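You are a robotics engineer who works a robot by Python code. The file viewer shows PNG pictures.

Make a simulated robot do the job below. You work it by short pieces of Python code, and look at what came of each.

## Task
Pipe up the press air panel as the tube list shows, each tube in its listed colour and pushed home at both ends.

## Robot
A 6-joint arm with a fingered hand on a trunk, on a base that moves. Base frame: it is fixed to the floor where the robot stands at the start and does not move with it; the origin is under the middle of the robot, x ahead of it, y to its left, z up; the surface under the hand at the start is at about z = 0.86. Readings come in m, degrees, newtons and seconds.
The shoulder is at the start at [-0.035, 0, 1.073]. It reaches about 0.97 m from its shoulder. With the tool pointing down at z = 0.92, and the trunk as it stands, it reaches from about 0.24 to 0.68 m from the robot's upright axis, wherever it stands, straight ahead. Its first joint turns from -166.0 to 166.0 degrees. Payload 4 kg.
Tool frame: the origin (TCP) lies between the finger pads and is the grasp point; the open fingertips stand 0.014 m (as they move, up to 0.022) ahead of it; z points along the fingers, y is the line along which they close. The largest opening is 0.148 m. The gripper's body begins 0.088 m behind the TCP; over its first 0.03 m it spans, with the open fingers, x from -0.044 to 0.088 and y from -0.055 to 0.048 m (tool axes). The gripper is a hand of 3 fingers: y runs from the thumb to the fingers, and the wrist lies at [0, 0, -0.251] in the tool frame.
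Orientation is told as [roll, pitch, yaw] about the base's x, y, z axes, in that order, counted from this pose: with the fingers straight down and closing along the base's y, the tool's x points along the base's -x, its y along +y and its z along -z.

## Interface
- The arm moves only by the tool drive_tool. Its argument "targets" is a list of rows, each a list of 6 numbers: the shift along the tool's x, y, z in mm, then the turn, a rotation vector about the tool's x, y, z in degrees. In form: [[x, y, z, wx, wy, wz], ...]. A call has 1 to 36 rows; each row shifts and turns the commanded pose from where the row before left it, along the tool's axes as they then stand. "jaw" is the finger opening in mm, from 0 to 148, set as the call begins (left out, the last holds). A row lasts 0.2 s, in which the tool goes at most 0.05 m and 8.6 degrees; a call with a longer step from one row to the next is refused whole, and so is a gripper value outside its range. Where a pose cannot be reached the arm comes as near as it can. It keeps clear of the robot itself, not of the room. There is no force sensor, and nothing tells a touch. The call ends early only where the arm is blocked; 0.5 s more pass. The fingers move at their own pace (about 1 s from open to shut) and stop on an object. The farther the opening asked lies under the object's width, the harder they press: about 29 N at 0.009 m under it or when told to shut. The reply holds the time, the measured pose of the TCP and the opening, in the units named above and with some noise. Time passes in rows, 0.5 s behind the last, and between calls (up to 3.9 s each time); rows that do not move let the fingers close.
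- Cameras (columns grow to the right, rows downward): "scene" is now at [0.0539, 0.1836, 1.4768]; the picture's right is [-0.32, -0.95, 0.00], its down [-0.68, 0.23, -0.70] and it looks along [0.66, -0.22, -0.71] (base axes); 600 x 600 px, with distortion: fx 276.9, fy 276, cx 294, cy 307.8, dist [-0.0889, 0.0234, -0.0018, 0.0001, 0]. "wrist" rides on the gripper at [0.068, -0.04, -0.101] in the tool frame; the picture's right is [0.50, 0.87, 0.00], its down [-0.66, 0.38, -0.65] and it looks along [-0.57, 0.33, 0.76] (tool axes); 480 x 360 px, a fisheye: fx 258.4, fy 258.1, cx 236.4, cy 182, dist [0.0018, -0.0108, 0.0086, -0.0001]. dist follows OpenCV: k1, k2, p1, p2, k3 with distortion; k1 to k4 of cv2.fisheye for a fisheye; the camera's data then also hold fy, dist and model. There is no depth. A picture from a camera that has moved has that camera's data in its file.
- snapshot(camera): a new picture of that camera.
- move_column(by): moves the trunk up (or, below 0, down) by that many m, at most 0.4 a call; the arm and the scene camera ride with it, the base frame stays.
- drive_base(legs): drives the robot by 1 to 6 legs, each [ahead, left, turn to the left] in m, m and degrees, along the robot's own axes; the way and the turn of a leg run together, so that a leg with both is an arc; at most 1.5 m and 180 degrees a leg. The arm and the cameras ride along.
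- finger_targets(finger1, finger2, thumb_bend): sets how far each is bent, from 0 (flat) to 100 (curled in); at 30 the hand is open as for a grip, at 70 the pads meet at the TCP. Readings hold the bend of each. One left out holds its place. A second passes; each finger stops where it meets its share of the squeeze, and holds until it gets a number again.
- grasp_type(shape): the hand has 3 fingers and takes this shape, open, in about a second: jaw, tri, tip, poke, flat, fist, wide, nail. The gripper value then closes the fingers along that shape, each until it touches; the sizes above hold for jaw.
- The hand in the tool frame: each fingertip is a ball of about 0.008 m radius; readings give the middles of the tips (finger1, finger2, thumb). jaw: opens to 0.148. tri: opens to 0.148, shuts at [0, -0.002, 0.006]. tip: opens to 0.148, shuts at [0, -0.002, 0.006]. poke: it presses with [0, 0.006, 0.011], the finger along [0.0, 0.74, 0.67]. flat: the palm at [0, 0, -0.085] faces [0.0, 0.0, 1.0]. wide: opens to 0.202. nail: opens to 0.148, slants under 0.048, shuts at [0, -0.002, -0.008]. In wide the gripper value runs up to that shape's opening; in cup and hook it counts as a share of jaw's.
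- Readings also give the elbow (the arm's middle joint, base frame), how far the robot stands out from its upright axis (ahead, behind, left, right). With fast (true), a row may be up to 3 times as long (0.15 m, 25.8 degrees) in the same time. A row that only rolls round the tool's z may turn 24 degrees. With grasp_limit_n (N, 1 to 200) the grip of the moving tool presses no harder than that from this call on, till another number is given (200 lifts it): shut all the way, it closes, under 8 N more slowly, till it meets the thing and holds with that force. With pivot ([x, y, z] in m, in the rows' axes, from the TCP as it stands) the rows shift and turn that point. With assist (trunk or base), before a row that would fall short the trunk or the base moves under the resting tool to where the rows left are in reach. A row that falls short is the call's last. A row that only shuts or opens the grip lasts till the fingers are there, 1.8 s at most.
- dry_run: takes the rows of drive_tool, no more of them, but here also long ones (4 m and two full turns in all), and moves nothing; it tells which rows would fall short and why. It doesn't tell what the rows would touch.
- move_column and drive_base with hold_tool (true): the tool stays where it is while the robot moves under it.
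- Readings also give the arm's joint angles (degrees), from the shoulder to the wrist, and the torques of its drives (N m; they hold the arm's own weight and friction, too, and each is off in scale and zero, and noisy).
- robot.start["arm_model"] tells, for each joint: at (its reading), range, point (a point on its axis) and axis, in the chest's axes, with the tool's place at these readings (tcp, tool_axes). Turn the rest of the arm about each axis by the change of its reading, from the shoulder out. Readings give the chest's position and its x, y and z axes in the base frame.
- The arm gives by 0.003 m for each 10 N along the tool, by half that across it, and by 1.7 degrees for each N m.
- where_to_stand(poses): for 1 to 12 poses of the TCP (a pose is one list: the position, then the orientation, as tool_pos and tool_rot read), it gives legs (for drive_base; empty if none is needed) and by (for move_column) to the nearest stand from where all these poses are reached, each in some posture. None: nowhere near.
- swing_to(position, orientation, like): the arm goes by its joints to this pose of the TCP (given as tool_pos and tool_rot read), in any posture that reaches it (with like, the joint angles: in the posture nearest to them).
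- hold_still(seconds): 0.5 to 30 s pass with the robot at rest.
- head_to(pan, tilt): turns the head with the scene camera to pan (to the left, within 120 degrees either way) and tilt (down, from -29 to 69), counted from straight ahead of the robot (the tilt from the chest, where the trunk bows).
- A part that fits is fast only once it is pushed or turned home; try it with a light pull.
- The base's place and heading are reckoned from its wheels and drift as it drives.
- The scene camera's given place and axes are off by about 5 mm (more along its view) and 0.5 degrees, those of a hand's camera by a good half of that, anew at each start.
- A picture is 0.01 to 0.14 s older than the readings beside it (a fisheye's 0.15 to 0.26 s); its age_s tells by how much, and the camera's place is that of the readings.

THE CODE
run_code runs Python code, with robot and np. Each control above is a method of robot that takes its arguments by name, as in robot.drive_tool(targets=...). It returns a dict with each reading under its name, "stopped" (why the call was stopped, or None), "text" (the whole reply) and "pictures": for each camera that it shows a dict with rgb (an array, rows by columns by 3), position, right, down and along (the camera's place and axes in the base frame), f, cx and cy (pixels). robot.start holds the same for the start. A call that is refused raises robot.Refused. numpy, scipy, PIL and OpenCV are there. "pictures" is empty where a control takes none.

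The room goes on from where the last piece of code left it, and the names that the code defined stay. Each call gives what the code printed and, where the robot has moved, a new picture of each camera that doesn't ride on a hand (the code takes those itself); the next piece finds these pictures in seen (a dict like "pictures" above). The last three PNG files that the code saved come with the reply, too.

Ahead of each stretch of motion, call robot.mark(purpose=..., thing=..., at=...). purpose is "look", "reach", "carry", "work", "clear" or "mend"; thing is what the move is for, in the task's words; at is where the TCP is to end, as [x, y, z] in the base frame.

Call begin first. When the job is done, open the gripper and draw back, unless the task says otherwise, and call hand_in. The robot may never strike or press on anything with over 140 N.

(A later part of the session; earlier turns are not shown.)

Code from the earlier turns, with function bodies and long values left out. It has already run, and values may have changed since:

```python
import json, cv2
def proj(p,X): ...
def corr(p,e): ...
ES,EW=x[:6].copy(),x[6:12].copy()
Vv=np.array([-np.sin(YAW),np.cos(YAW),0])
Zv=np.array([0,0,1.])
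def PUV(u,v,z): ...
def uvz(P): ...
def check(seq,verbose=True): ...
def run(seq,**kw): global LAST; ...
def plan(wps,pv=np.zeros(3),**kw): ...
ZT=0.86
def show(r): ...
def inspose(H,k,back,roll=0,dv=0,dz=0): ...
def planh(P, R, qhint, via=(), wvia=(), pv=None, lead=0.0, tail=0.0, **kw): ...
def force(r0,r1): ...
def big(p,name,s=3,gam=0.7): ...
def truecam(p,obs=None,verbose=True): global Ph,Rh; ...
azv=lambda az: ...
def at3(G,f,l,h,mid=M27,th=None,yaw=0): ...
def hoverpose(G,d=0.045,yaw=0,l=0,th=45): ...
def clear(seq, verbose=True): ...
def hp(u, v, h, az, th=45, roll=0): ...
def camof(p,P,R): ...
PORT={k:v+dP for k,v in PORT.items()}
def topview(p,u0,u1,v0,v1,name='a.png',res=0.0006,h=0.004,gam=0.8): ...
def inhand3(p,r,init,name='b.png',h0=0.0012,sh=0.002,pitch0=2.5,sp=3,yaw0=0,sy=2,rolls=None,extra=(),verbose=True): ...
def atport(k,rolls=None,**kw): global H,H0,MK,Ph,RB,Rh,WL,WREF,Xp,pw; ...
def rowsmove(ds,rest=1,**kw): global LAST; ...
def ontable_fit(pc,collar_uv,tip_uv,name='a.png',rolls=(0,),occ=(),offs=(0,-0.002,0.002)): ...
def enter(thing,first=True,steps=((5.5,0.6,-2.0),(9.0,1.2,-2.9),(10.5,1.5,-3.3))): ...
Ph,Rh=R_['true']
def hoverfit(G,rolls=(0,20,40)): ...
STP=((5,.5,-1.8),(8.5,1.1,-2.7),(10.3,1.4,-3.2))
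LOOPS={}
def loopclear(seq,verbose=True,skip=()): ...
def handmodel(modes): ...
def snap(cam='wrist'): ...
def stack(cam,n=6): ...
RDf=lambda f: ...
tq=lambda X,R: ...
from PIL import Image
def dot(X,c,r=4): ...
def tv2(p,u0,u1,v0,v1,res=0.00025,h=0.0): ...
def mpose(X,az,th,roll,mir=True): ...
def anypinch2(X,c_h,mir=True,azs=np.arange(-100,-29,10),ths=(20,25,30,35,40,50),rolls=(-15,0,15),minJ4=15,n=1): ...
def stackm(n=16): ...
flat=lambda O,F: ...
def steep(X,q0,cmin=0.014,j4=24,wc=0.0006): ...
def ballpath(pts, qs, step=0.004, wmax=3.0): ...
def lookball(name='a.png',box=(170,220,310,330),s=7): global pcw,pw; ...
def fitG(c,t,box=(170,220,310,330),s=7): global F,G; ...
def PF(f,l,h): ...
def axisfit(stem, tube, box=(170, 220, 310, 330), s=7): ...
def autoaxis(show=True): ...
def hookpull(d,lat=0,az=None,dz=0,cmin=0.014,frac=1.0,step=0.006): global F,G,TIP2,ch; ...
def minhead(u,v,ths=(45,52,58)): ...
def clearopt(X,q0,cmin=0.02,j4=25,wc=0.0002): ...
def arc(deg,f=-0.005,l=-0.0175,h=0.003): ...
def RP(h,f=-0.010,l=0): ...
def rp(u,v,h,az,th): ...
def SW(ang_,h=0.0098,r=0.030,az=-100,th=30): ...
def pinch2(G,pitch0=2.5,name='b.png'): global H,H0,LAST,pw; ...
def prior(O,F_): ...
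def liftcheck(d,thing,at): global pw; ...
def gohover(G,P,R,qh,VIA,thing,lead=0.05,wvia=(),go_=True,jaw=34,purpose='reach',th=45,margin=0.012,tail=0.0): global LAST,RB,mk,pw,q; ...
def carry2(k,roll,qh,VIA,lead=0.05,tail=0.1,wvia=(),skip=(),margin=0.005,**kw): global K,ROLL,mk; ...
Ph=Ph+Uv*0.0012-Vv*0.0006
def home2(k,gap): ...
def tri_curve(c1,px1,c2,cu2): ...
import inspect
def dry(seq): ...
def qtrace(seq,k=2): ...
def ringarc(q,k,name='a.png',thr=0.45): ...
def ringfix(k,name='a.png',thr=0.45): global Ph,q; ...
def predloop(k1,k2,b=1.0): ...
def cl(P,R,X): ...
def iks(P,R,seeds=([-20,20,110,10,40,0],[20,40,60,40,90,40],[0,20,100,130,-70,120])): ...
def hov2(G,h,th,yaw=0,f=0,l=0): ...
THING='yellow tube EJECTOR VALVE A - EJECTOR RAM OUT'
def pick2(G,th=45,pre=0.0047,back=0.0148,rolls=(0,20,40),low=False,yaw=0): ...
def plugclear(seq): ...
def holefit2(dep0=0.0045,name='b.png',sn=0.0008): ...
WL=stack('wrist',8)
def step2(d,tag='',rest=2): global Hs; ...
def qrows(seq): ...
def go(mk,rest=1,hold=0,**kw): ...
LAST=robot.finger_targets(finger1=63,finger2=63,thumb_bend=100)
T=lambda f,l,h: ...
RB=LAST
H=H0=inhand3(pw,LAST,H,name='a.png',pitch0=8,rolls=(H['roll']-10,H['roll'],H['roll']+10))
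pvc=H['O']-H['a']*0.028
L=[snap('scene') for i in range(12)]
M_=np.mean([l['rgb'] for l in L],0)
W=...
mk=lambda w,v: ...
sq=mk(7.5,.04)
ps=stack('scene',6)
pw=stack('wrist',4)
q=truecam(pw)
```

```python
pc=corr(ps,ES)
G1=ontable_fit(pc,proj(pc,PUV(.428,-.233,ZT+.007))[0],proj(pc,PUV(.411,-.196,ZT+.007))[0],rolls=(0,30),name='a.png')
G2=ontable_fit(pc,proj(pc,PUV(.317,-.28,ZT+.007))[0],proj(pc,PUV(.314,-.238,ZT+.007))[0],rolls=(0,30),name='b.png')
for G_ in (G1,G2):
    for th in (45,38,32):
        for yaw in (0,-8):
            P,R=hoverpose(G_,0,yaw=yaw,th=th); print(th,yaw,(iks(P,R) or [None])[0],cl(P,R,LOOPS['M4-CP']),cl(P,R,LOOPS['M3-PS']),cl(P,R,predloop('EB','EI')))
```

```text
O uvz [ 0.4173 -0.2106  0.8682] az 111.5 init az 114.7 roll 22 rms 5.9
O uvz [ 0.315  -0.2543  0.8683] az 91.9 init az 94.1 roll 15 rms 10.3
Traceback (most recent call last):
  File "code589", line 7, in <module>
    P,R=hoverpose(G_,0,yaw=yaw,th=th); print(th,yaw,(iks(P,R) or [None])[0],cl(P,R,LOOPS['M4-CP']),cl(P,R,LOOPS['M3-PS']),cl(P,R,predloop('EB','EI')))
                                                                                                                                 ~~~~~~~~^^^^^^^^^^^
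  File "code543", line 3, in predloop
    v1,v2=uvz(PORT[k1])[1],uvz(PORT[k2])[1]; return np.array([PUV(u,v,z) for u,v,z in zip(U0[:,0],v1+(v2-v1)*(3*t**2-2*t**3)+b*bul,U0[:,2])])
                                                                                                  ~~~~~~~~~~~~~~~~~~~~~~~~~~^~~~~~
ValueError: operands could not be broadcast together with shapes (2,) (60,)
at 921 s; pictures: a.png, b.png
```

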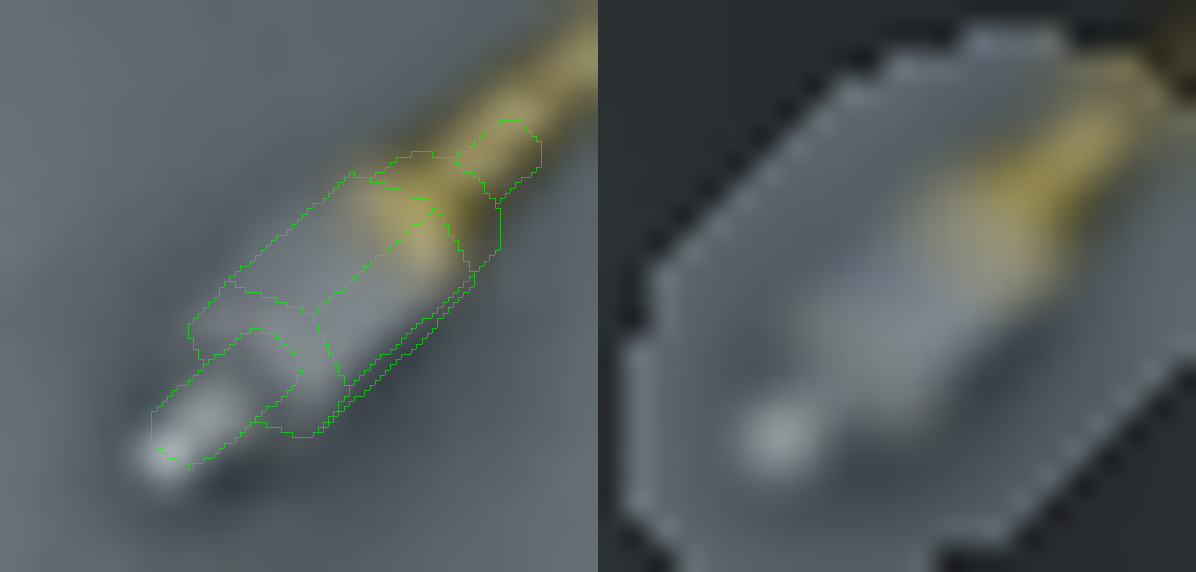

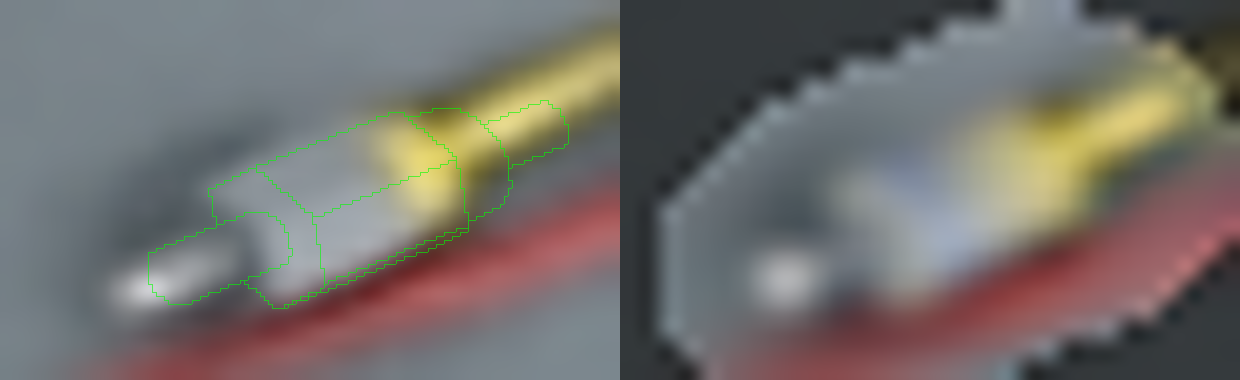

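```python
def predloop(k1,k2,b=1.0):
    U_=uvz(LOOPS['GA-GD']); t_=np.linspace(0,1,len(U_)); s_=3*t_**2-2*t_**3; bu=U_[:,1]-(0.103-0.03*s_)
    v1,v2=uvz(PORT[k1])[1],uvz(PORT[k2])[1]; return np.array([PUV(u,v,z) for u,v,z in zip(U_[:,0],v1+(v2-v1)*s_+b*bu,U_[:,2])])
for G_ in (G1,G2):
    for th in (45,38,32):
        for yaw in (0,-8,-20):
            P,R=hoverpose(G_,0,yaw=yaw,th=th); print(th,yaw,(iks(P,R) or [None])[0],cl(P,R,LOOPS['M4-CP']),cl(P,R,LOOPS['M3-PS']),cl(P,R,predloop('EB','EI')))
```

```text
45 0 [22, 42, 59, 26, 108, 28] (-17, 'body') (-3, 'f1') (58, 'cam')
45 -8 [24, 40, 64, 30, 104, 32] (-6, 'body') (0, 'f1') (67, 'cam')
45 -20 [26, 36, 72, 35, 97, 37] (14, 'body') (3, 'f1') (80, 'cam')
38 0 [21, 37, 65, 23, 100, 27] (-3, 'body') (2, 'f1') (42, 'cam')
38 -8 [22, 35, 69, 26, 97, 32] (4, 'body') (3, 'f1') (51, 'cam')
38 -20 [24, 32, 76, 31, 90, 38] (19, 'body') (6, 'f1') (65, 'cam')
32 0 [20, 33, 71, 20, 93, 28] (12, 'body') (5, 'f1') (30, 'cam')
32 -8 [21, 31, 74, 23, 90, 33] (17, 'body') (5, 'f1') (39, 'cam')
32 -20 [23, 28, 79, 28, 85, 40] (25, 'body') (8, 'f1') (52, 'cam')
45 0 [37, 31, 84, 30, 97, 25] (66, 'cam') (105, 'f1') (128, 'cam')
45 -8 [39, 29, 88, 34, 93, 28] (70, 'cam') (112, 'f1') (140, 'cam')
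45 -20 [42, 26, 94, 40, 88, 33] (81, 'cam') (121, 'f1') (156, 'cam')
38 0 [36, 26, 88, 27, 90, 26] (72, 'cam') (105, 'f1') (114, 'cam')
38 -8 [37, 25, 91, 31, 87, 30] (72, 'cam') (112, 'f1') (125, 'cam')
38 -20 [40, 22, 97, 36, 82, 35] (78, 'cam') (121, 'f1') (140, 'cam')
32 0 [34, 23, 91, 25, 84, 27] (78, 'cam') (105, 'f1') (103, 'cam')
32 -8 [36, 21, 94, 28, 81, 31] (76, 'cam') (111, 'f1') (112, 'cam')
32 -20 [38, 19, 99, 33, 77, 38] (77, 'cam') (120, 'f1') (127, 'cam')
at 921 s; pictures: none, as the robot has not moved
```

```python
G=dict(G2); G['O']=G2['O']+Vv*0.002; P,R=hoverpose(G,0.045,th=41); print(iks(P,R))
VIA=[PUV(.345,-.645,.93),PUV(.36,-.56,1.01),PUV(.37,-.40,1.02),PUV(.335,-.32,.96)]
sq=planh(P,R,np.array([38,25,90,30,95,27.]),via=VIA,lead=0.08,tail=0.03,w=7.5,v=0.04); print(check(sq),clear(sq),loopclear(sq),dry(sq)); qtrace(sq)
```

```text
[[38, 29, 78, 28, 100, 27], [38, 29, 78, -152, -100, -153]]
rows 30 ok True ikerr 0.0 qend [ 38.  29.  78.  28. 100.  27.] min [ 38.   3.  60.  28. -41.  27.] max [ 50.  42. 111. 156. 100.  54.] step [2. 4. 6. 8. 6. 2.] zmin 0.8707 umax 0.4173
panel clearance mm 203.8 (28, 'cam')
True 0.20377469952054783 0.07022989038541658 True
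0 [ 39.  40.  61. 156. -41.  54.] [ 0.346 -0.661  0.88 ] az -92 el -6
2 [ 38.  33.  69. 150. -34.  52.] [ 0.345 -0.648  0.922] az -86 el -1
4 [ 38.  26.  80. 140. -23.  50.] [ 0.346 -0.633  0.951] az -73 el 5
6 [ 39.  19.  90. 130. -13.  48.] [ 0.351 -0.608  0.982] az -60 el 9
8 [ 40.  13.  98. 122.  -2.  44.] [ 0.357 -0.577  1.005] az -46 el 11
10 [ 42.   9. 104. 110.  10.  44.] [ 0.362 -0.543  1.012] az -31 el 10
12 [ 44.   6. 109.  99.  21.  42.] [ 0.367 -0.503  1.016] az -17 el 8
14 [ 46.   4. 111.  89.  32.  40.] [ 0.371 -0.46   1.018] az -3 el 4
16 [ 48.   3. 110.  79.  43.  38.] [ 0.371 -0.42   1.02 ] az 11 el 0
18 [ 49.   3. 107.  69.  54.  36.] [ 0.368 -0.388  1.018] az 25 el -5
20 [ 49.   6. 103.  60.  65.  33.] [ 0.357 -0.359  1.002] az 39 el -9
22 [48. 10. 98. 51. 74. 32.] [ 0.344 -0.335  0.979] az 53 el -11
24 [46. 16. 91. 42. 84. 30.] [ 0.334 -0.318  0.958] az 67 el -11
26 [42. 22. 84. 34. 92. 28.] [ 0.326 -0.306  0.937] az 81 el -9
28 [ 38.  28.  77.  28. 100.  27.] [ 0.319 -0.297  0.916] az 92 el -5
29 [ 38.  29.  78.  28. 100.  27.] [ 0.316 -0.294  0.906] az 92 el -4
at 921 s; pictures: scene
```

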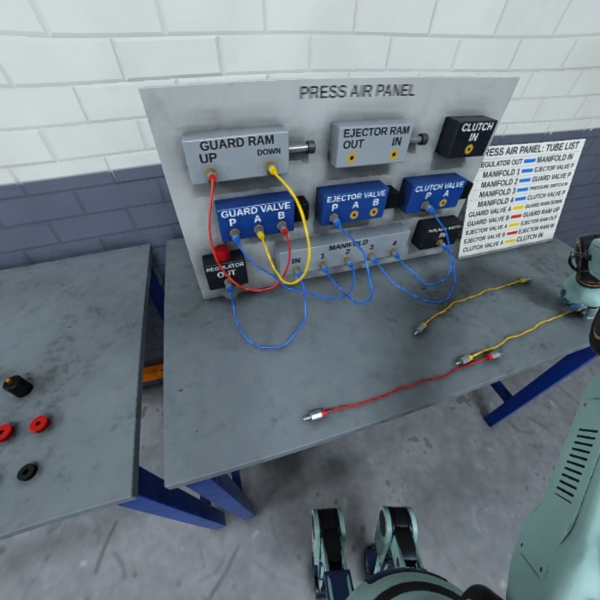

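```python
def gohover(G,P,R,qh,VIA,thing,lead=0.05,wvia=(),go_=True,jaw=None,purpose='reach',th=45,margin=0.012,tail=0.0,skip=()):
    global LAST,RB,pw,q,mk
    mk=lambda w,v: planh(P,R,np.array(qh,float),via=VIA,lead=lead,wvia=wvia,tail=tail,w=w,v=v)
    sq=mk(7.5,0.04); ok=check(sq); c=clear(sq); m=loopclear(sq,skip=skip); print('loops',round(m,3))
    if not go_: dry(sq); qtrace(sq); return
    if not(ok and c>0.004 and m>margin): print('NOT RUN'); return
    robot.mark(purpose=purpose,thing=thing,at=hoverpose(G,0,th=th)[0].round(3).tolist())
    ready=jaw is None and np.abs(np.array(LAST['bend'])-[63,63,100]).max()<1.1
    go(mk,rest=1 if ready else 0,**({'jaw':jaw} if jaw else {}))
    if not ready: LAST=robot.finger_targets(finger1=63,finger2=63,thumb_bend=100)
    RB=LAST; pw=stack('wrist',8); big(pw,'w.png',2); q=truecam(pw); return True
LAST=robot.finger_targets(finger1=63,finger2=63); show(LAST)
if gohover(G,P,R,[38,29,78,28,100,27],VIA,THING,lead=0.08,tail=0.03,th=41,purpose='mend'):
    G=hoverfit(G); Image.fromarray(tv2(q,0.27,0.42,-0.40,-0.20,res=0.0002,h=0.004)).save('b.png')
```

```text
922.1 fingers [63.0, 64.0, 100.0] [[0.0195, 0.01, 0.0061], [-0.017, 0.0101, 0.0056], [-0.0002, 0.0282, -0.0388]] 0.0368
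rows 30 ok True ikerr 0.0 qend [ 38.  29.  78.  28. 100.  27.] min [ 38.   2.  60.  28. -41.  27.] max [ 50.  41. 111. 156. 100.  54.] step [2. 4. 6. 8. 6. 7.] zmin 0.8711 umax 0.4173
panel clearance mm 203.8 (28, 'cam')
loops 0.07
t 930.6 err mm [1.6 1.7 2.1] deg 0.57 q [38.3, 29.4, 0.0, 77.8, 28.3, 100.0, 26.7]
rings [] true-read uvz mm [ 0.8 -1.5 -1.5] deg 0.15
O uvz [ 0.3165 -0.2473  0.8682] az 93.6 init az 91.0 roll 11 rms 6.4
tips in plug frame (fwd,left,up) [[-50.0, -17.8, 37.5], [-48.2, 18.1, 36.1]] hand yaw vs plug -1.9
at 931 s; pictures: scene, w.png, a.png, b.png
```

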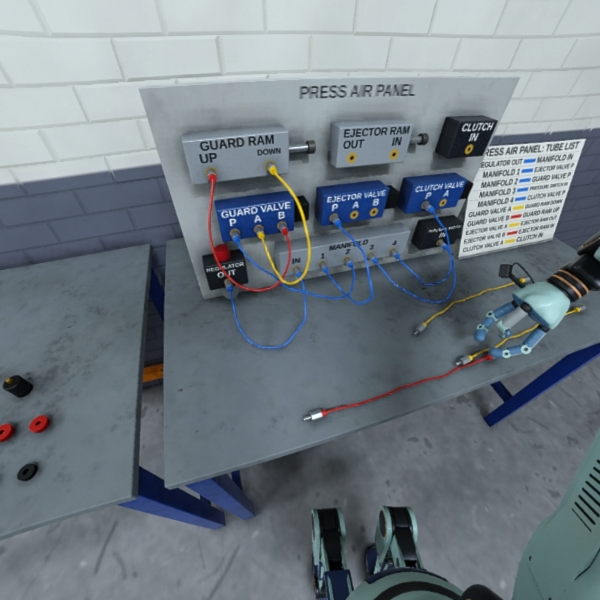

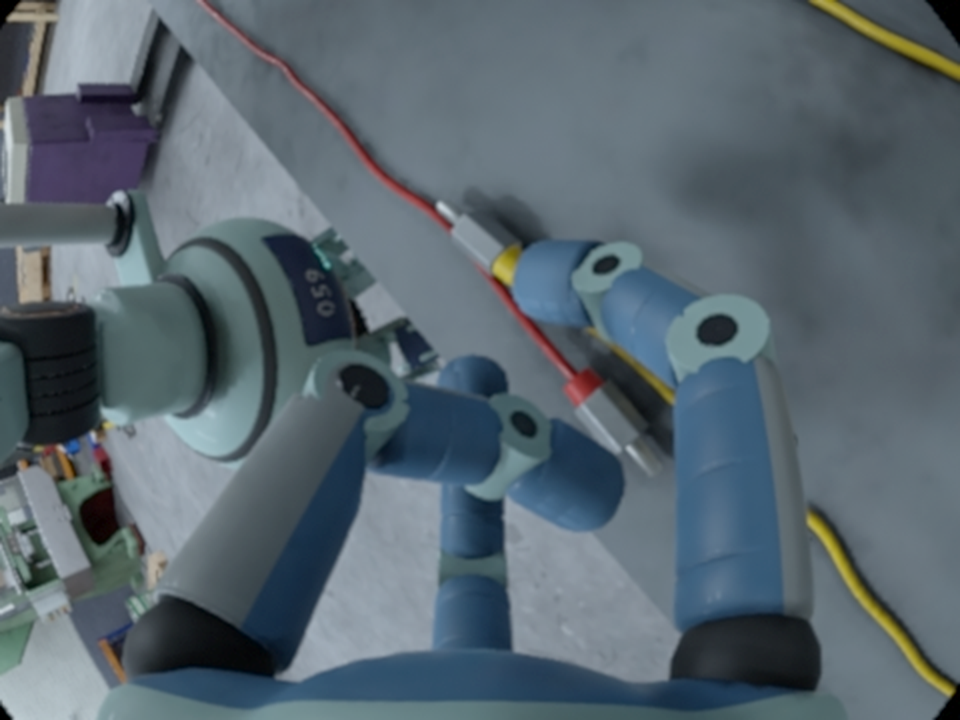

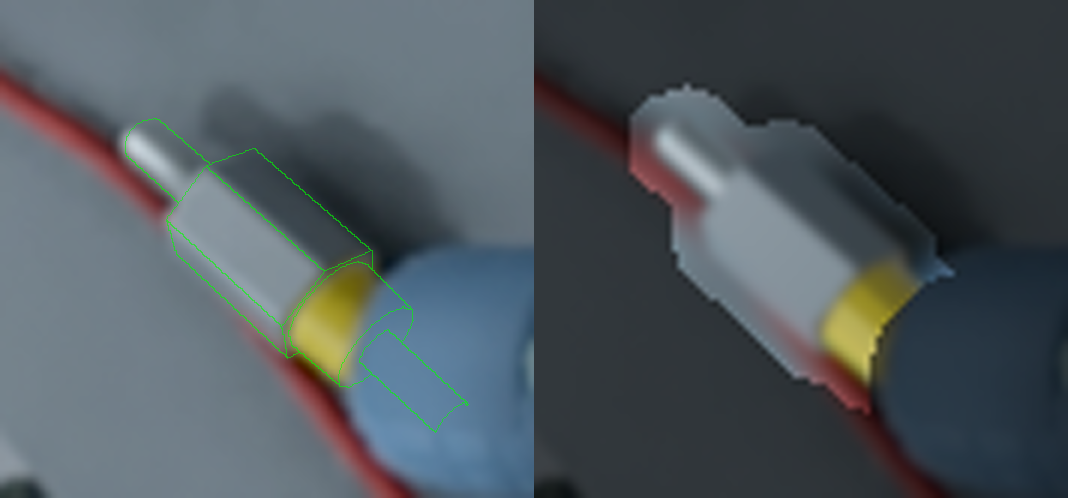

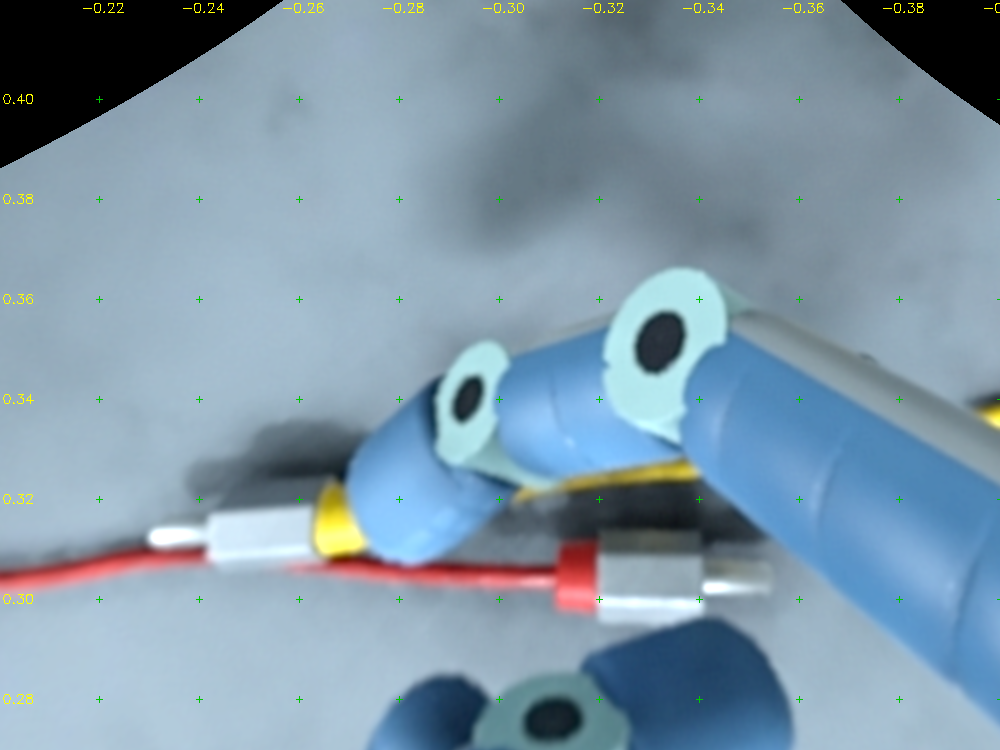

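```python
ft=np.array(LAST['fingertips']); mid=(ft[0]+ft[1])/2; mid[0]=0; mid[2]=0.006
T=lambda f,l,h,yaw=-3: at3(G,f,l,h,mid=mid,th=40,yaw=yaw)
seq=plan([T(-0.018,0,0.024),T(-0.016,-0.001,0.0145)],mid,w=6,v=0.016,ramp=1)+[T(-0.016,l,0.0143,y_) for l,y_ in ((-0.006,-3),(-0.012,-3.5),(-0.018,-4),(-0.024,-4.5),(-0.030,-5),(-0.034,-5))]
RP_=np.array([PUV(.305,v_,ZT+.0078) for v_ in np.linspace(-.318,-.338,5)])
print([cl(P_,R_,RP_)[0]-6 for P_,R_ in seq], cl(*T(-0.016,-0.03,0.008),RP_))
if min(cl(P_,R_,RP_)[0]-6 for P_,R_ in seq)>0 and check(seq) and dry(seq):
    run(seq+[seq[-1]]*2); print(force(RB,LAST))
    pw=stack('wrist',8); big(pw,'w.png',2); q=truecam(pw); Image.fromarray(tv2(q,0.28,0.39,-0.34,-0.20,res=0.00015,h=0.007)).save('b.png')
```

```text
[30, 33, 33, 25, 21, 23, 22, 21, 20, 20, 20] (20, 'f2')
rows 11 ok True ikerr 0.0 qend [33. 28. 84. 31. 92. 31.] min [33. 26. 78. 28. 92. 27.] max [ 38.  29.  88.  31. 100.  31.] step [1. 1. 3. 0. 2. 1.] zmin 0.8691 umax 0.4485
t 933.3 err mm [-0.5 -0.1 -0.6] deg 0.54 q [33.2, 28.5, 0.0, 83.1, 30.4, 92.1, 31.6]
[ 0.5  1.1 -0.9]
rings [] true-read uvz mm [ 0.8 -1.4 -1.5] deg 0.16
at 934 s; pictures: scene, w.png, b.png
```

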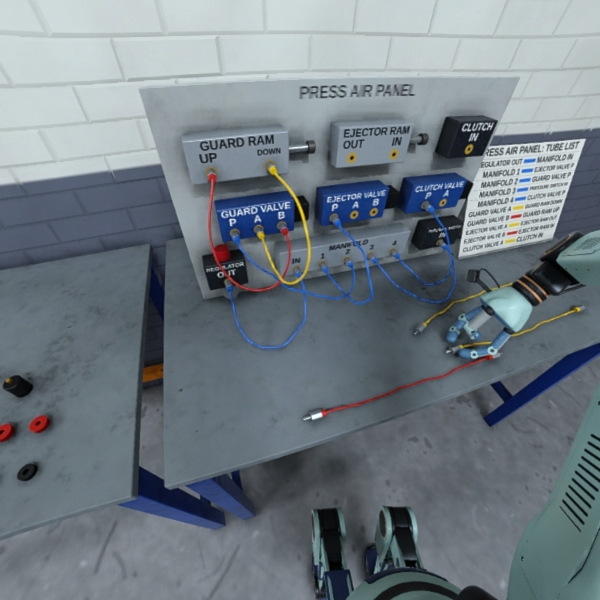

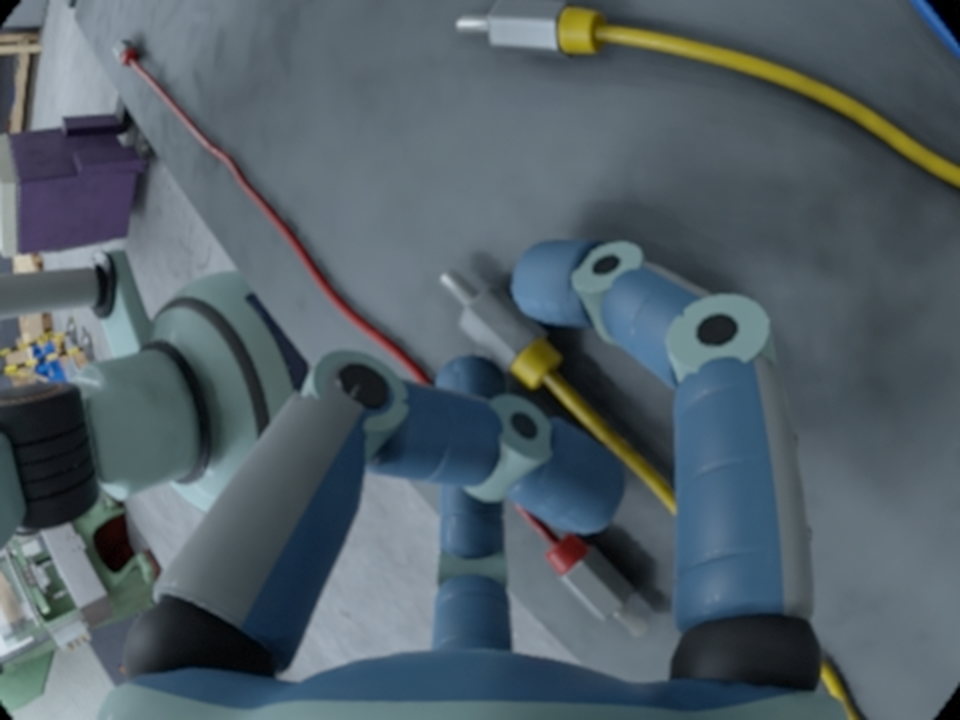

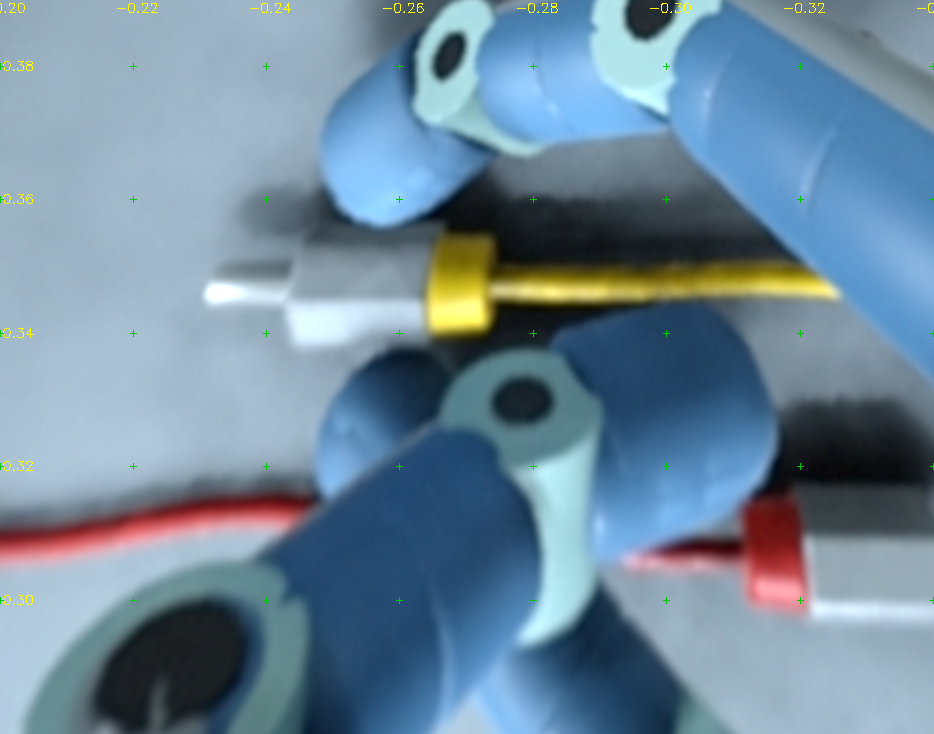

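```python
G=hoverfit(dict(O=PUV(.3475,-.245,ZT+.007),a=azv(90),roll=0)); RB=LAST
G=pick2(G,th=41,low=True)
```

```text
O uvz [ 0.3476 -0.2459  0.8673] az 91.0 init az 90.0 roll -19 rms 7.1
tips in plug frame (fwd,left,up) [[-15.9, -20.9, 7.7], [-14.0, 15.1, 7.0]] hand yaw vs plug -2.0
t 935.1 err mm [ 1.1 -0.5  2.5] deg 0.42 q [33.4, 29.7, 0.0, 82.8, 30.5, 92.6, 29.2]
bench force [-2.   0.2 -9.6]
rings [] true-read uvz mm [-0.3 -0.2  0.8] deg 0.19
O uvz [ 0.3461 -0.2452  0.8686] az 90.4 init az 90.9 roll -16 rms 6.2
tips in plug frame (fwd,left,up) [[-14.7, -18.0, 0.9], [-14.8, 16.6, -0.3]] hand yaw vs plug 0.1
936.0 fingers [67.0, 66.0, 100.0] [[0.0128, 0.0057, 0.0062], [-0.0148, 0.0061, 0.0055], [0.0004, 0.0278, -0.0374]] 0.0365
936.9 fingers [68.0, 68.0, 100.0] [[0.0128, 0.0019, 0.0054], [-0.0134, 0.0019, 0.0058], [0.0004, 0.0278, -0.0374]] 0.0377
pitch before 3.0 F [-0.3 -0.3  0.7]
pinch in plug frame mm [-13.3   0.3   0.1] yaw,pitch [0.5 4.9] roll 45 tip(G) [31.3  0.3  6.8] rms 6.06
at 937 s; pictures: scene, a.png, b.png
```

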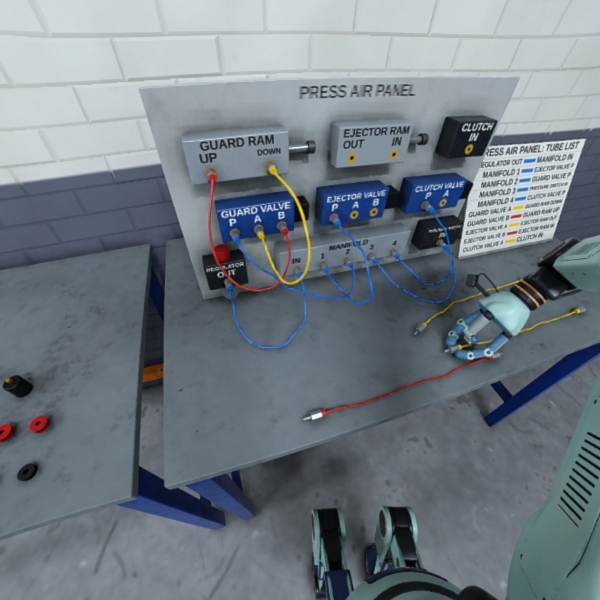

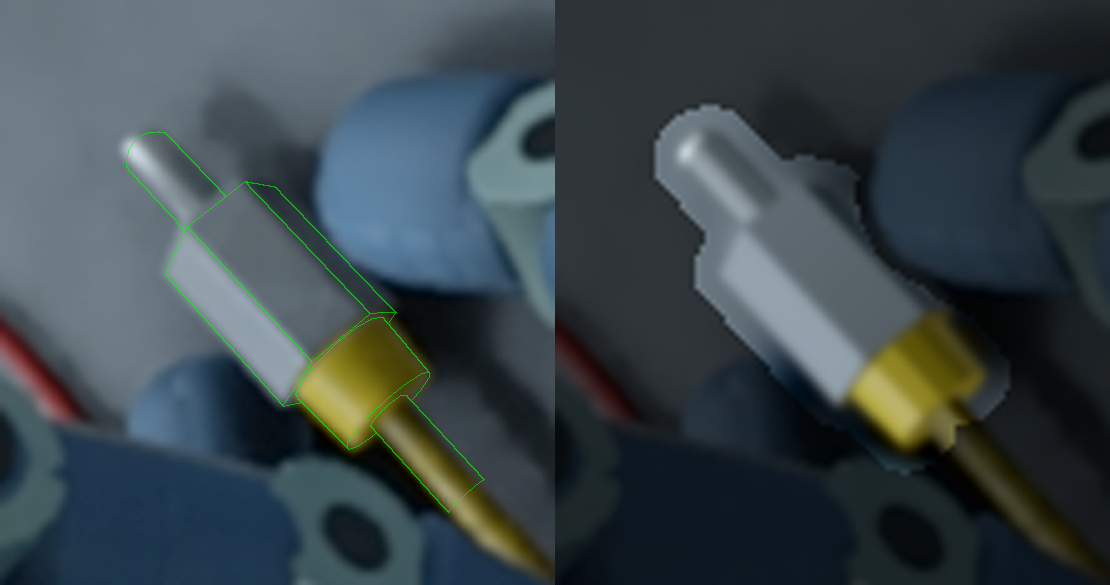

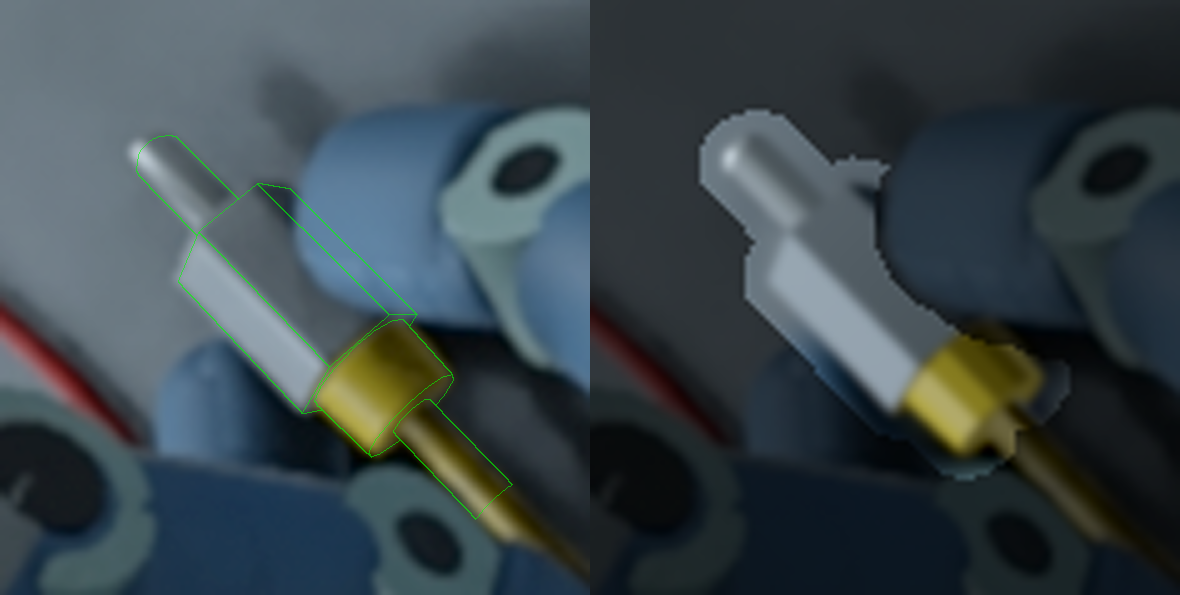

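```python
def even():
    ft=np.array(LAST['fingertips']); return np.linalg.norm(ft[0]-ft[1])>0.024 and abs(ft[0,1]-ft[1,1])<0.0045
pvc=H['O']-H['a']*0.028; Pt=inspose(H,'EA',.014,20)[0]
W=[hp(.352,-.19,.035,86,43,-8),hp(.355,-.08,.04,84,45,-20),hp(.362,.04,.04,82,45,-22),hp(.372,.13,.04,82,45,-20)]
if liftcheck(PUV(0,.008,.017),THING,Pt) and even():
    mk=lambda w,v: plan(W,pvc,w=w,v=v*0.85); m=loopclear(mk(7.5,.04))
    if m>0.012: go(mk,rest=0); show(LAST); pw=stack('wrist',6); H=H0=inhand3(pw,LAST,H,rolls=(H['roll']-10,H['roll'],H['roll']+10),pitch0=5,sy=3); big(pw,'w.png',2)
```

```text
tips [[0.0128, 0.0019, 0.0054], [-0.0134, 0.0019, 0.0058]] dist 26.2
loop EP-M1 33 mm (8, 'cam', [0.439, -0.054, 1.025])
loop REG-MIN 36 mm (13, 'f1', [0.444, 0.116, 0.903])
loop GA-GD 36 mm (12, 'cam', [0.449, 0.066, 1.069])
t 941.1 err mm [-3.1  0.6  0.4] deg 0.18 q [-11.0, -4.5, 0.0, 136.1, 73.6, 44.7, 23.7]
941.1 fingers [68.0, 68.0, 100.0] [[0.0128, 0.0019, 0.0054], [-0.0134, 0.0019, 0.0058], [0.0004, 0.0278, -0.0374]] 0.0378
pinch in plug frame mm [-13.3   0.1   0.7] yaw,pitch [2.2 6.3] roll 51 tip(G) [31.3  1.3  6.9] rms 7.11
at 941 s; pictures: scene, b.png, w.png
```

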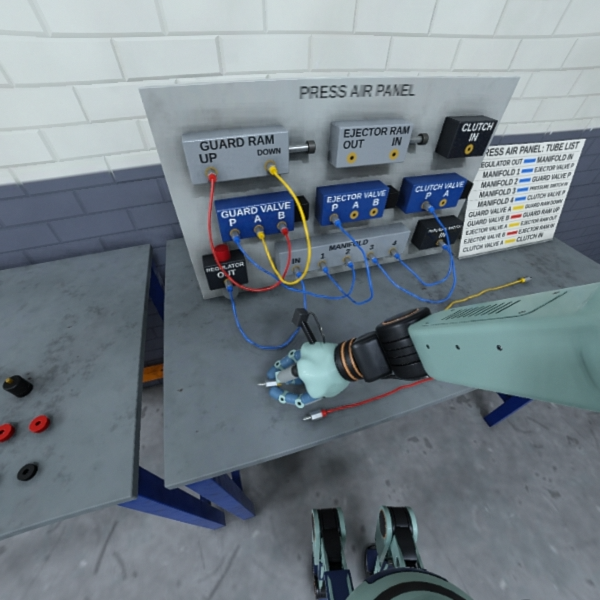

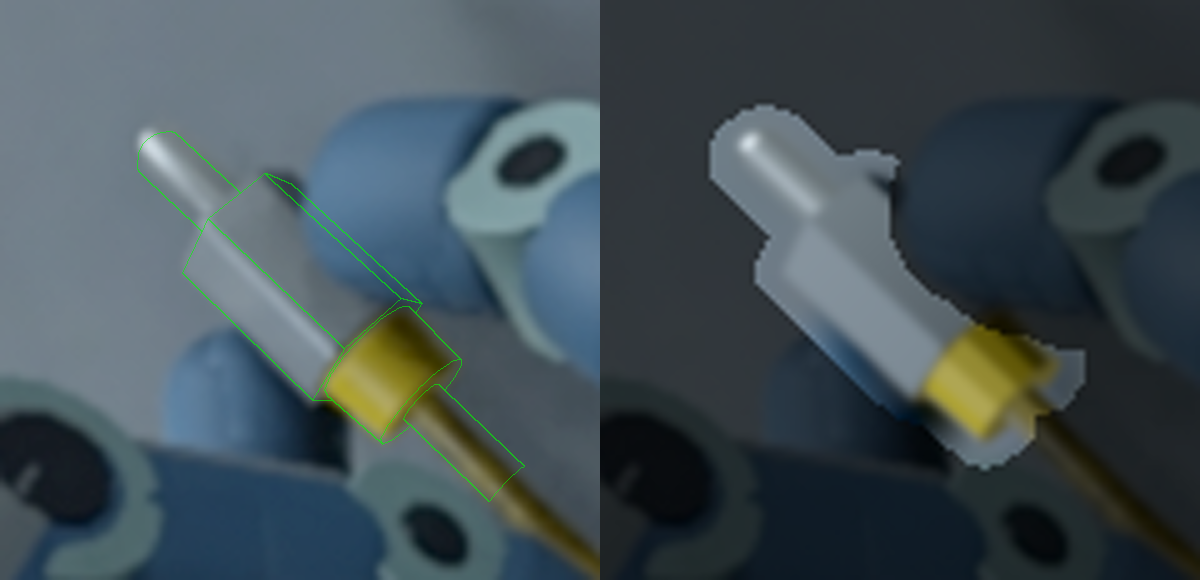

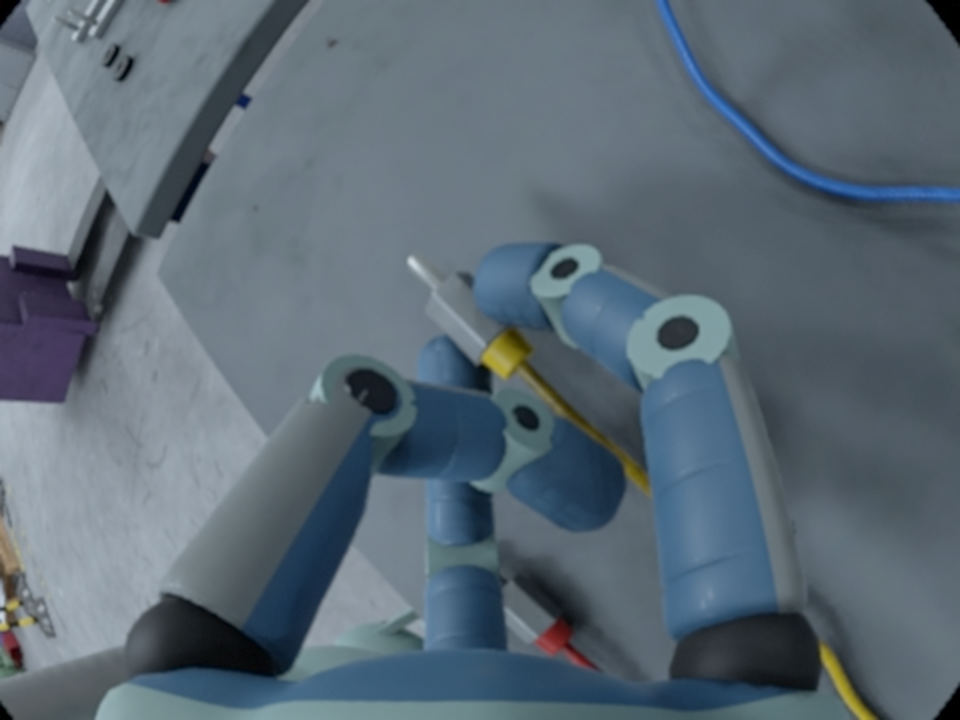

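```python
pvc=H['O']-H['a']*0.028; K='EA'; ROLL=18; P,R=inspose(H,K,.014,ROLL); print(iks(P,R))
W=[hp(.362,.085,.13,76,50,-18),hp(.365,-.01,.235,66,54,-12),hp(.40,-.095,.285,50,54,-4),hp(.465,-.13,.275,28,50,6),hp(.525,-.118,.228,8,42,15),(P,R)]
mk=lambda w,v: plan(W,pvc,w=w,v=v*0.85)
sq=mk(7.5,.04); print(check(sq),clear(sq),loopclear(sq),dry(sq),plugclear(sq)); qtrace(sq)
T_=PUV(.36,-.243,ZT); print([round(float(np.linalg.norm(P_+R_@pvc-T_)),2) for P_,R_ in sq])
```

```text
[[5, 5, 88, 37, 47, 148], [5, 5, 88, -143, -47, -32]]
rows 21 ok True ikerr 0.0 qend [  5.   5.  88.  37.  47. 148.] min [-11. -17.  88.  37.  45.  24.] max [ 28.   5. 136.  74.  86. 148.] step [ 5.  3.  5.  5.  5. 11.] zmin 0.8908 umax 0.5842
panel clearance mm 36.9 (20, 'f21')
loop EP-M1 11 mm (20, 'f2', [0.551, -0.06, 1.066])
loop GA-GD 27 mm (2, 'cam', [0.442, 0.062, 1.093])
True 0.03691902023767535 0.010697897978120235 True {'EP-M1': 47, 'REG-MIN': 75, 'GA-GD': 69}
0 [-11.  -6. 136.  72.  45.  26.] [0.371 0.139 0.906] az 82 el 0
2 [ -5. -12. 133.  66.  53.  35.] [0.367 0.115 0.957] az 79 el 3
4 [  3. -16. 129.  62.  64.  44.] [0.364 0.08  1.012] az 76 el 6
6 [ 12. -17. 122.  60.  74.  51.] [0.365 0.038 1.061] az 72 el 7
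8 [ 21. -16. 114.  60.  83.  58.] [ 0.371 -0.011  1.103] az 66 el 9
10 [ 27. -12. 105.  60.  86.  68.] [ 0.39  -0.063  1.136] az 57 el 9
12 [27. -8. 98. 60. 81. 82.] [ 0.426 -0.1    1.144] az 44 el 8
14 [23. -6. 95. 57. 72. 98.] [ 0.467 -0.122  1.137] az 30 el 6
16 [ 17.  -3.  93.  51.  62. 116.] [ 0.504 -0.124  1.114] az 18 el 1
18 [  9.   2.  91.  42.  52. 137.] [ 0.549 -0.113  1.077] az 5 el -4
20 [  5.   5.  88.  37.  47. 148.] [ 0.575 -0.106  1.059] az 0 el -7
[0.37, 0.37, 0.36, 0.35, 0.35, 0.34, 0.34, 0.33, 0.33, 0.33, 0.33, 0.32, 0.32, 0.32, 0.32, 0.31, 0.31, 0.31, 0.31, 0.32, 0.32]
at 941 s; pictures: scene
```

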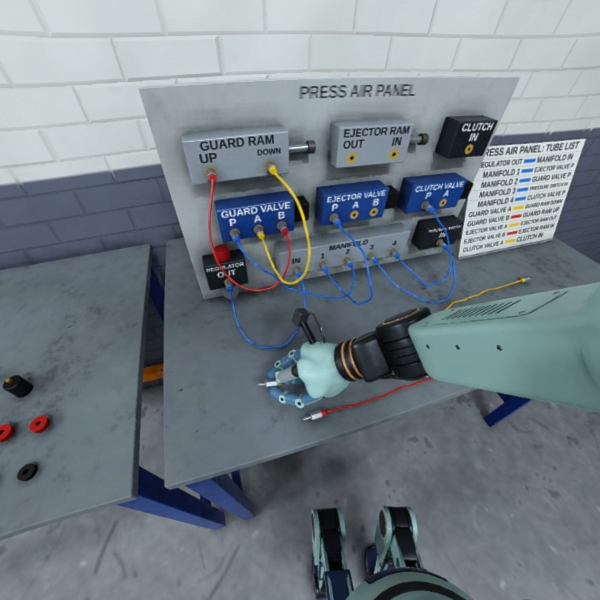

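```python
ROLL=22; P,R=inspose(H,K,.014,ROLL); W[-1]=(P,R); W[-2]=hp(.525,-.119,.228,8,42,18)
robot.mark(purpose='carry',thing=THING,at=P.round(3).tolist())
go(mk,rest=2); print(even())
e=atport(K,pitch0=6.5,sp=2.5,yaw0=1,sy=2.5)
```

```text
t 945.9 err mm [ 0.2 -1.6  0.5] deg 0.34 q [6.9, 5.8, 0.0, 87.5, 42.2, 49.9, 145.8]
True
945.9 fingers [68.0, 68.0, 100.0] [[0.0128, 0.0019, 0.0054], [-0.0134, 0.0019, 0.0058], [0.0004, 0.0278, -0.0374]] 0.0371
pinch in plug frame mm [-13.8   0.2   2. ] yaw,pitch [0.9 8.8] roll 46 tip(G) [31.9  0.6  6.9] rms 4.06
  EA [ 1.5 -0.1] q 0.038 r 9.64 True
rings ['EA', 'EB', 'EO'] cam shift uvz mm [ 0.1 -1.5  0. ] res px [-0.03  0.13  0.02 -0.11  0.01 -0.03]
tip-port uvz mm [-12.9  -3.1  -0.1] yaw,pitch [-2.2  2.2]
patches ['EA', 'EB', 'EO', 'EAl', 'EBl', 't0', 't1', 't2', 't3', 't4', 't5']
at 946 s; pictures: scene, b.png, w.png
```

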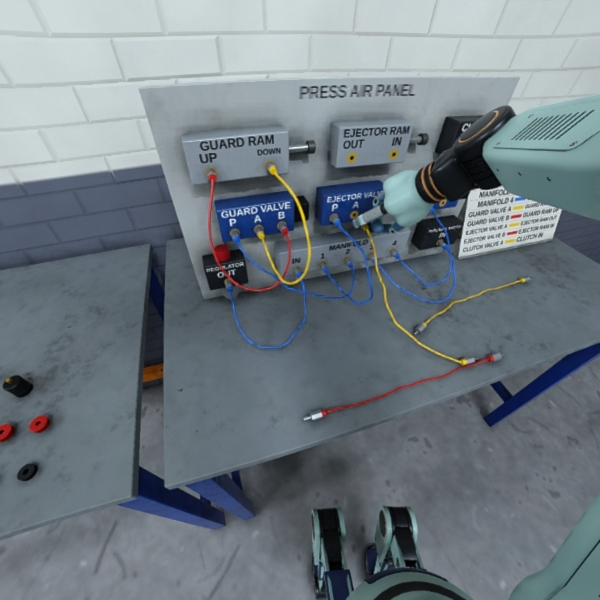

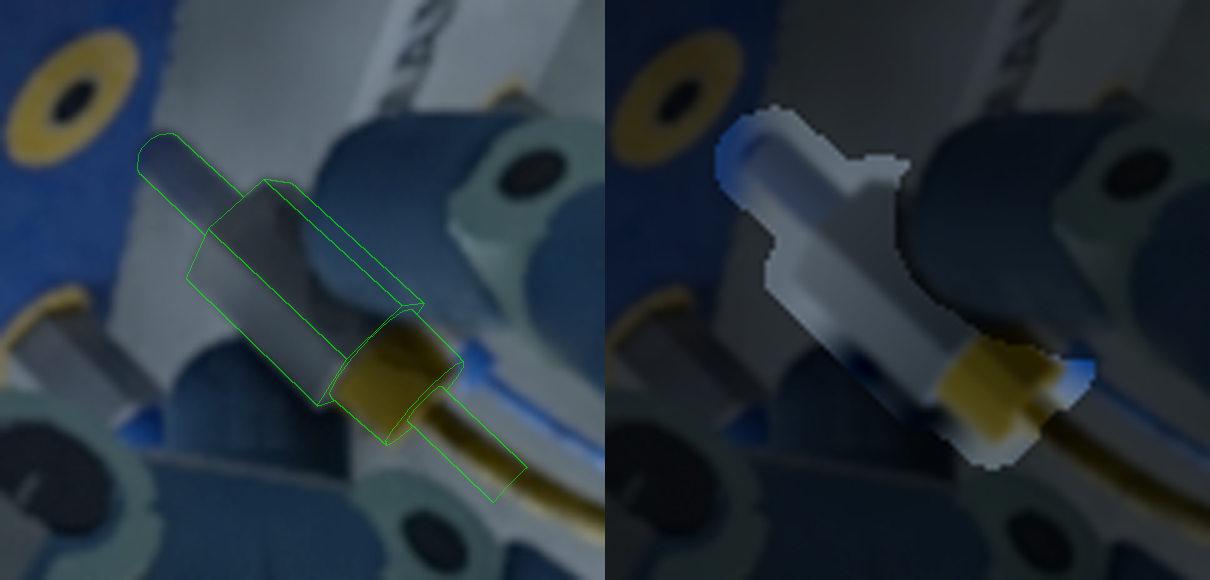

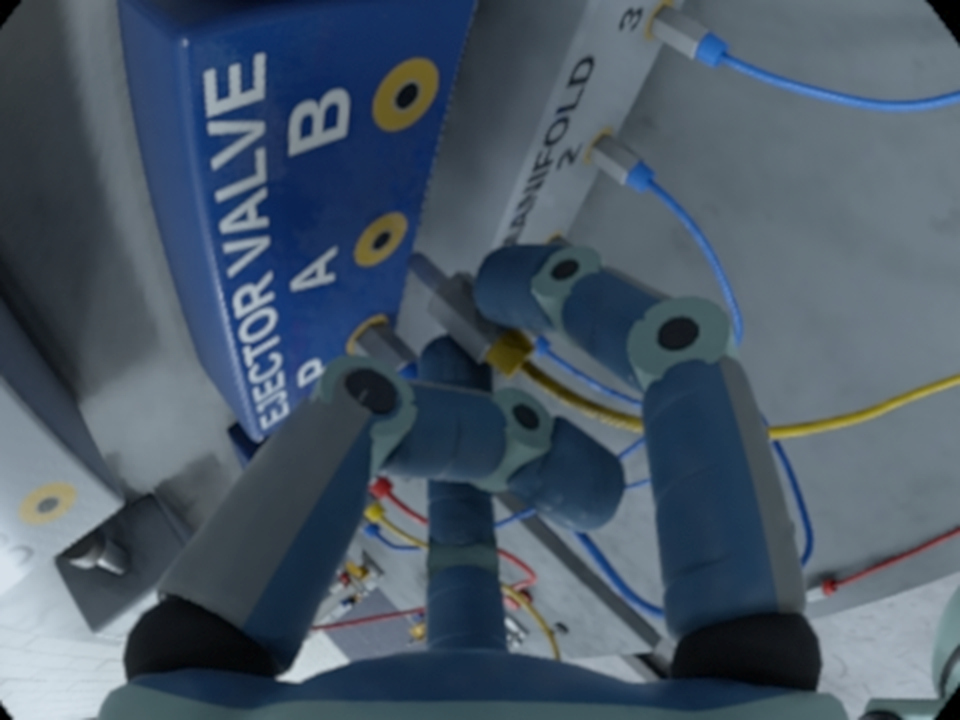

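```python
dep=enter(THING,steps=STP); print(dep); show(LAST)
```

```text
t 947.0 err mm [-0.3  1.2 -0.5] deg 0.41 q [6.2, 9.7, 0.0, 80.6, 39.0, 54.8, 148.8]
mouth hand [ 0.5 -0.6 -0.4] collar shift fwd,side [-0.2  0. ] cc 0.991 depth 0.3 F [-1.8 -0.5  1.7]
t 948.1 err mm [-0.3 -1.5  1. ] deg 0.0 q [5.9, 10.3, 0.0, 79.4, 38.6, 55.1, 149.5]
5 hand [5.2 0.1 1. ] collar shift fwd,side [-1.3 -0.5] cc 0.97 depth 3.9 F [ 0.6 -0.7  2. ]
t 949.0 err mm [-0.7  1.3 -0.4] deg 0.1 q [5.8, 10.8, 0.0, 78.8, 38.4, 55.2, 149.8]
8.5 hand [ 8.4 -0.3  0.9] collar shift fwd,side [-1.5 -0.6] cc 0.942 depth 6.9 F [ 0.8 -0.4  1.7]
6.931636032419181
949.0 fingers [68.0, 67.0, 100.0] [[0.0132, 0.0031, 0.0062], [-0.013, 0.004, 0.0069], [0.0004, 0.0278, -0.0374]] 0.0374
at 949 s; pictures: scene, a.png
```

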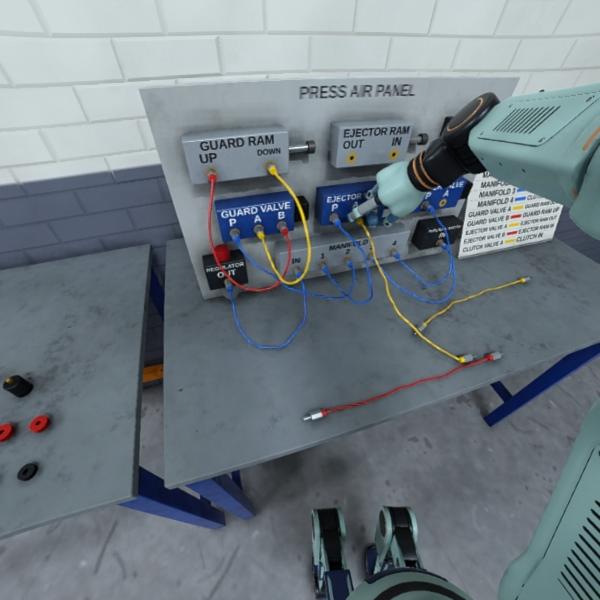

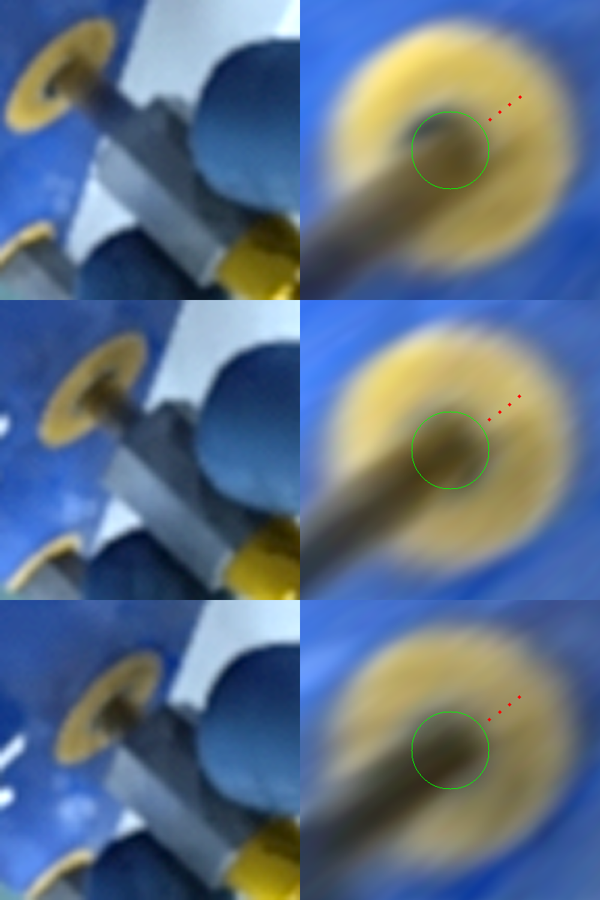

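```python
ps=stack('scene',8); pc=corr(ps,ES); qw=camof(WL,Ph,Rh)
I=cv2.resize(ps['rgb'][200:320,310:430],None,fx=8,fy=8,interpolation=cv2.INTER_CUBIC)
for p_ in proj(pc,LOOPS['EP-M1']): cv2.circle(I,(int((p_[0]-310+.5)*8),int((p_[1]-200+.5)*8)),2,(255,0,0),-1)
Image.fromarray(I).save('a.png')
I=cv2.resize(WL['rgb'],None,fx=2,fy=2,interpolation=cv2.INTER_CUBIC)
for p_ in proj(qw,LOOPS['EP-M1']): cv2.circle(I,(int((p_[0]+.5)*2),int((p_[1]+.5)*2)),2,(255,0,0),-1)
Image.fromarray(I).save('w.png'); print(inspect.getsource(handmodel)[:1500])
```

```text
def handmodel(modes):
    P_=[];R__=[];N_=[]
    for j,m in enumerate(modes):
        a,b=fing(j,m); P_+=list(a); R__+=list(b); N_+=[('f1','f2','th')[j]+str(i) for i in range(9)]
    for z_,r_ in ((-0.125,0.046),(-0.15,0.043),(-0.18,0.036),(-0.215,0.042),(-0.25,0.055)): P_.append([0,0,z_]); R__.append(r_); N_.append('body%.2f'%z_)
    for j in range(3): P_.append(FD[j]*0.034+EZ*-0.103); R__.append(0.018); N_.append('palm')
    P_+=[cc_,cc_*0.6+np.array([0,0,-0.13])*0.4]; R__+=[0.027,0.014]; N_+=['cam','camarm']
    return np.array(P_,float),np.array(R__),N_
at 949 s; pictures: a.png, w.png
```

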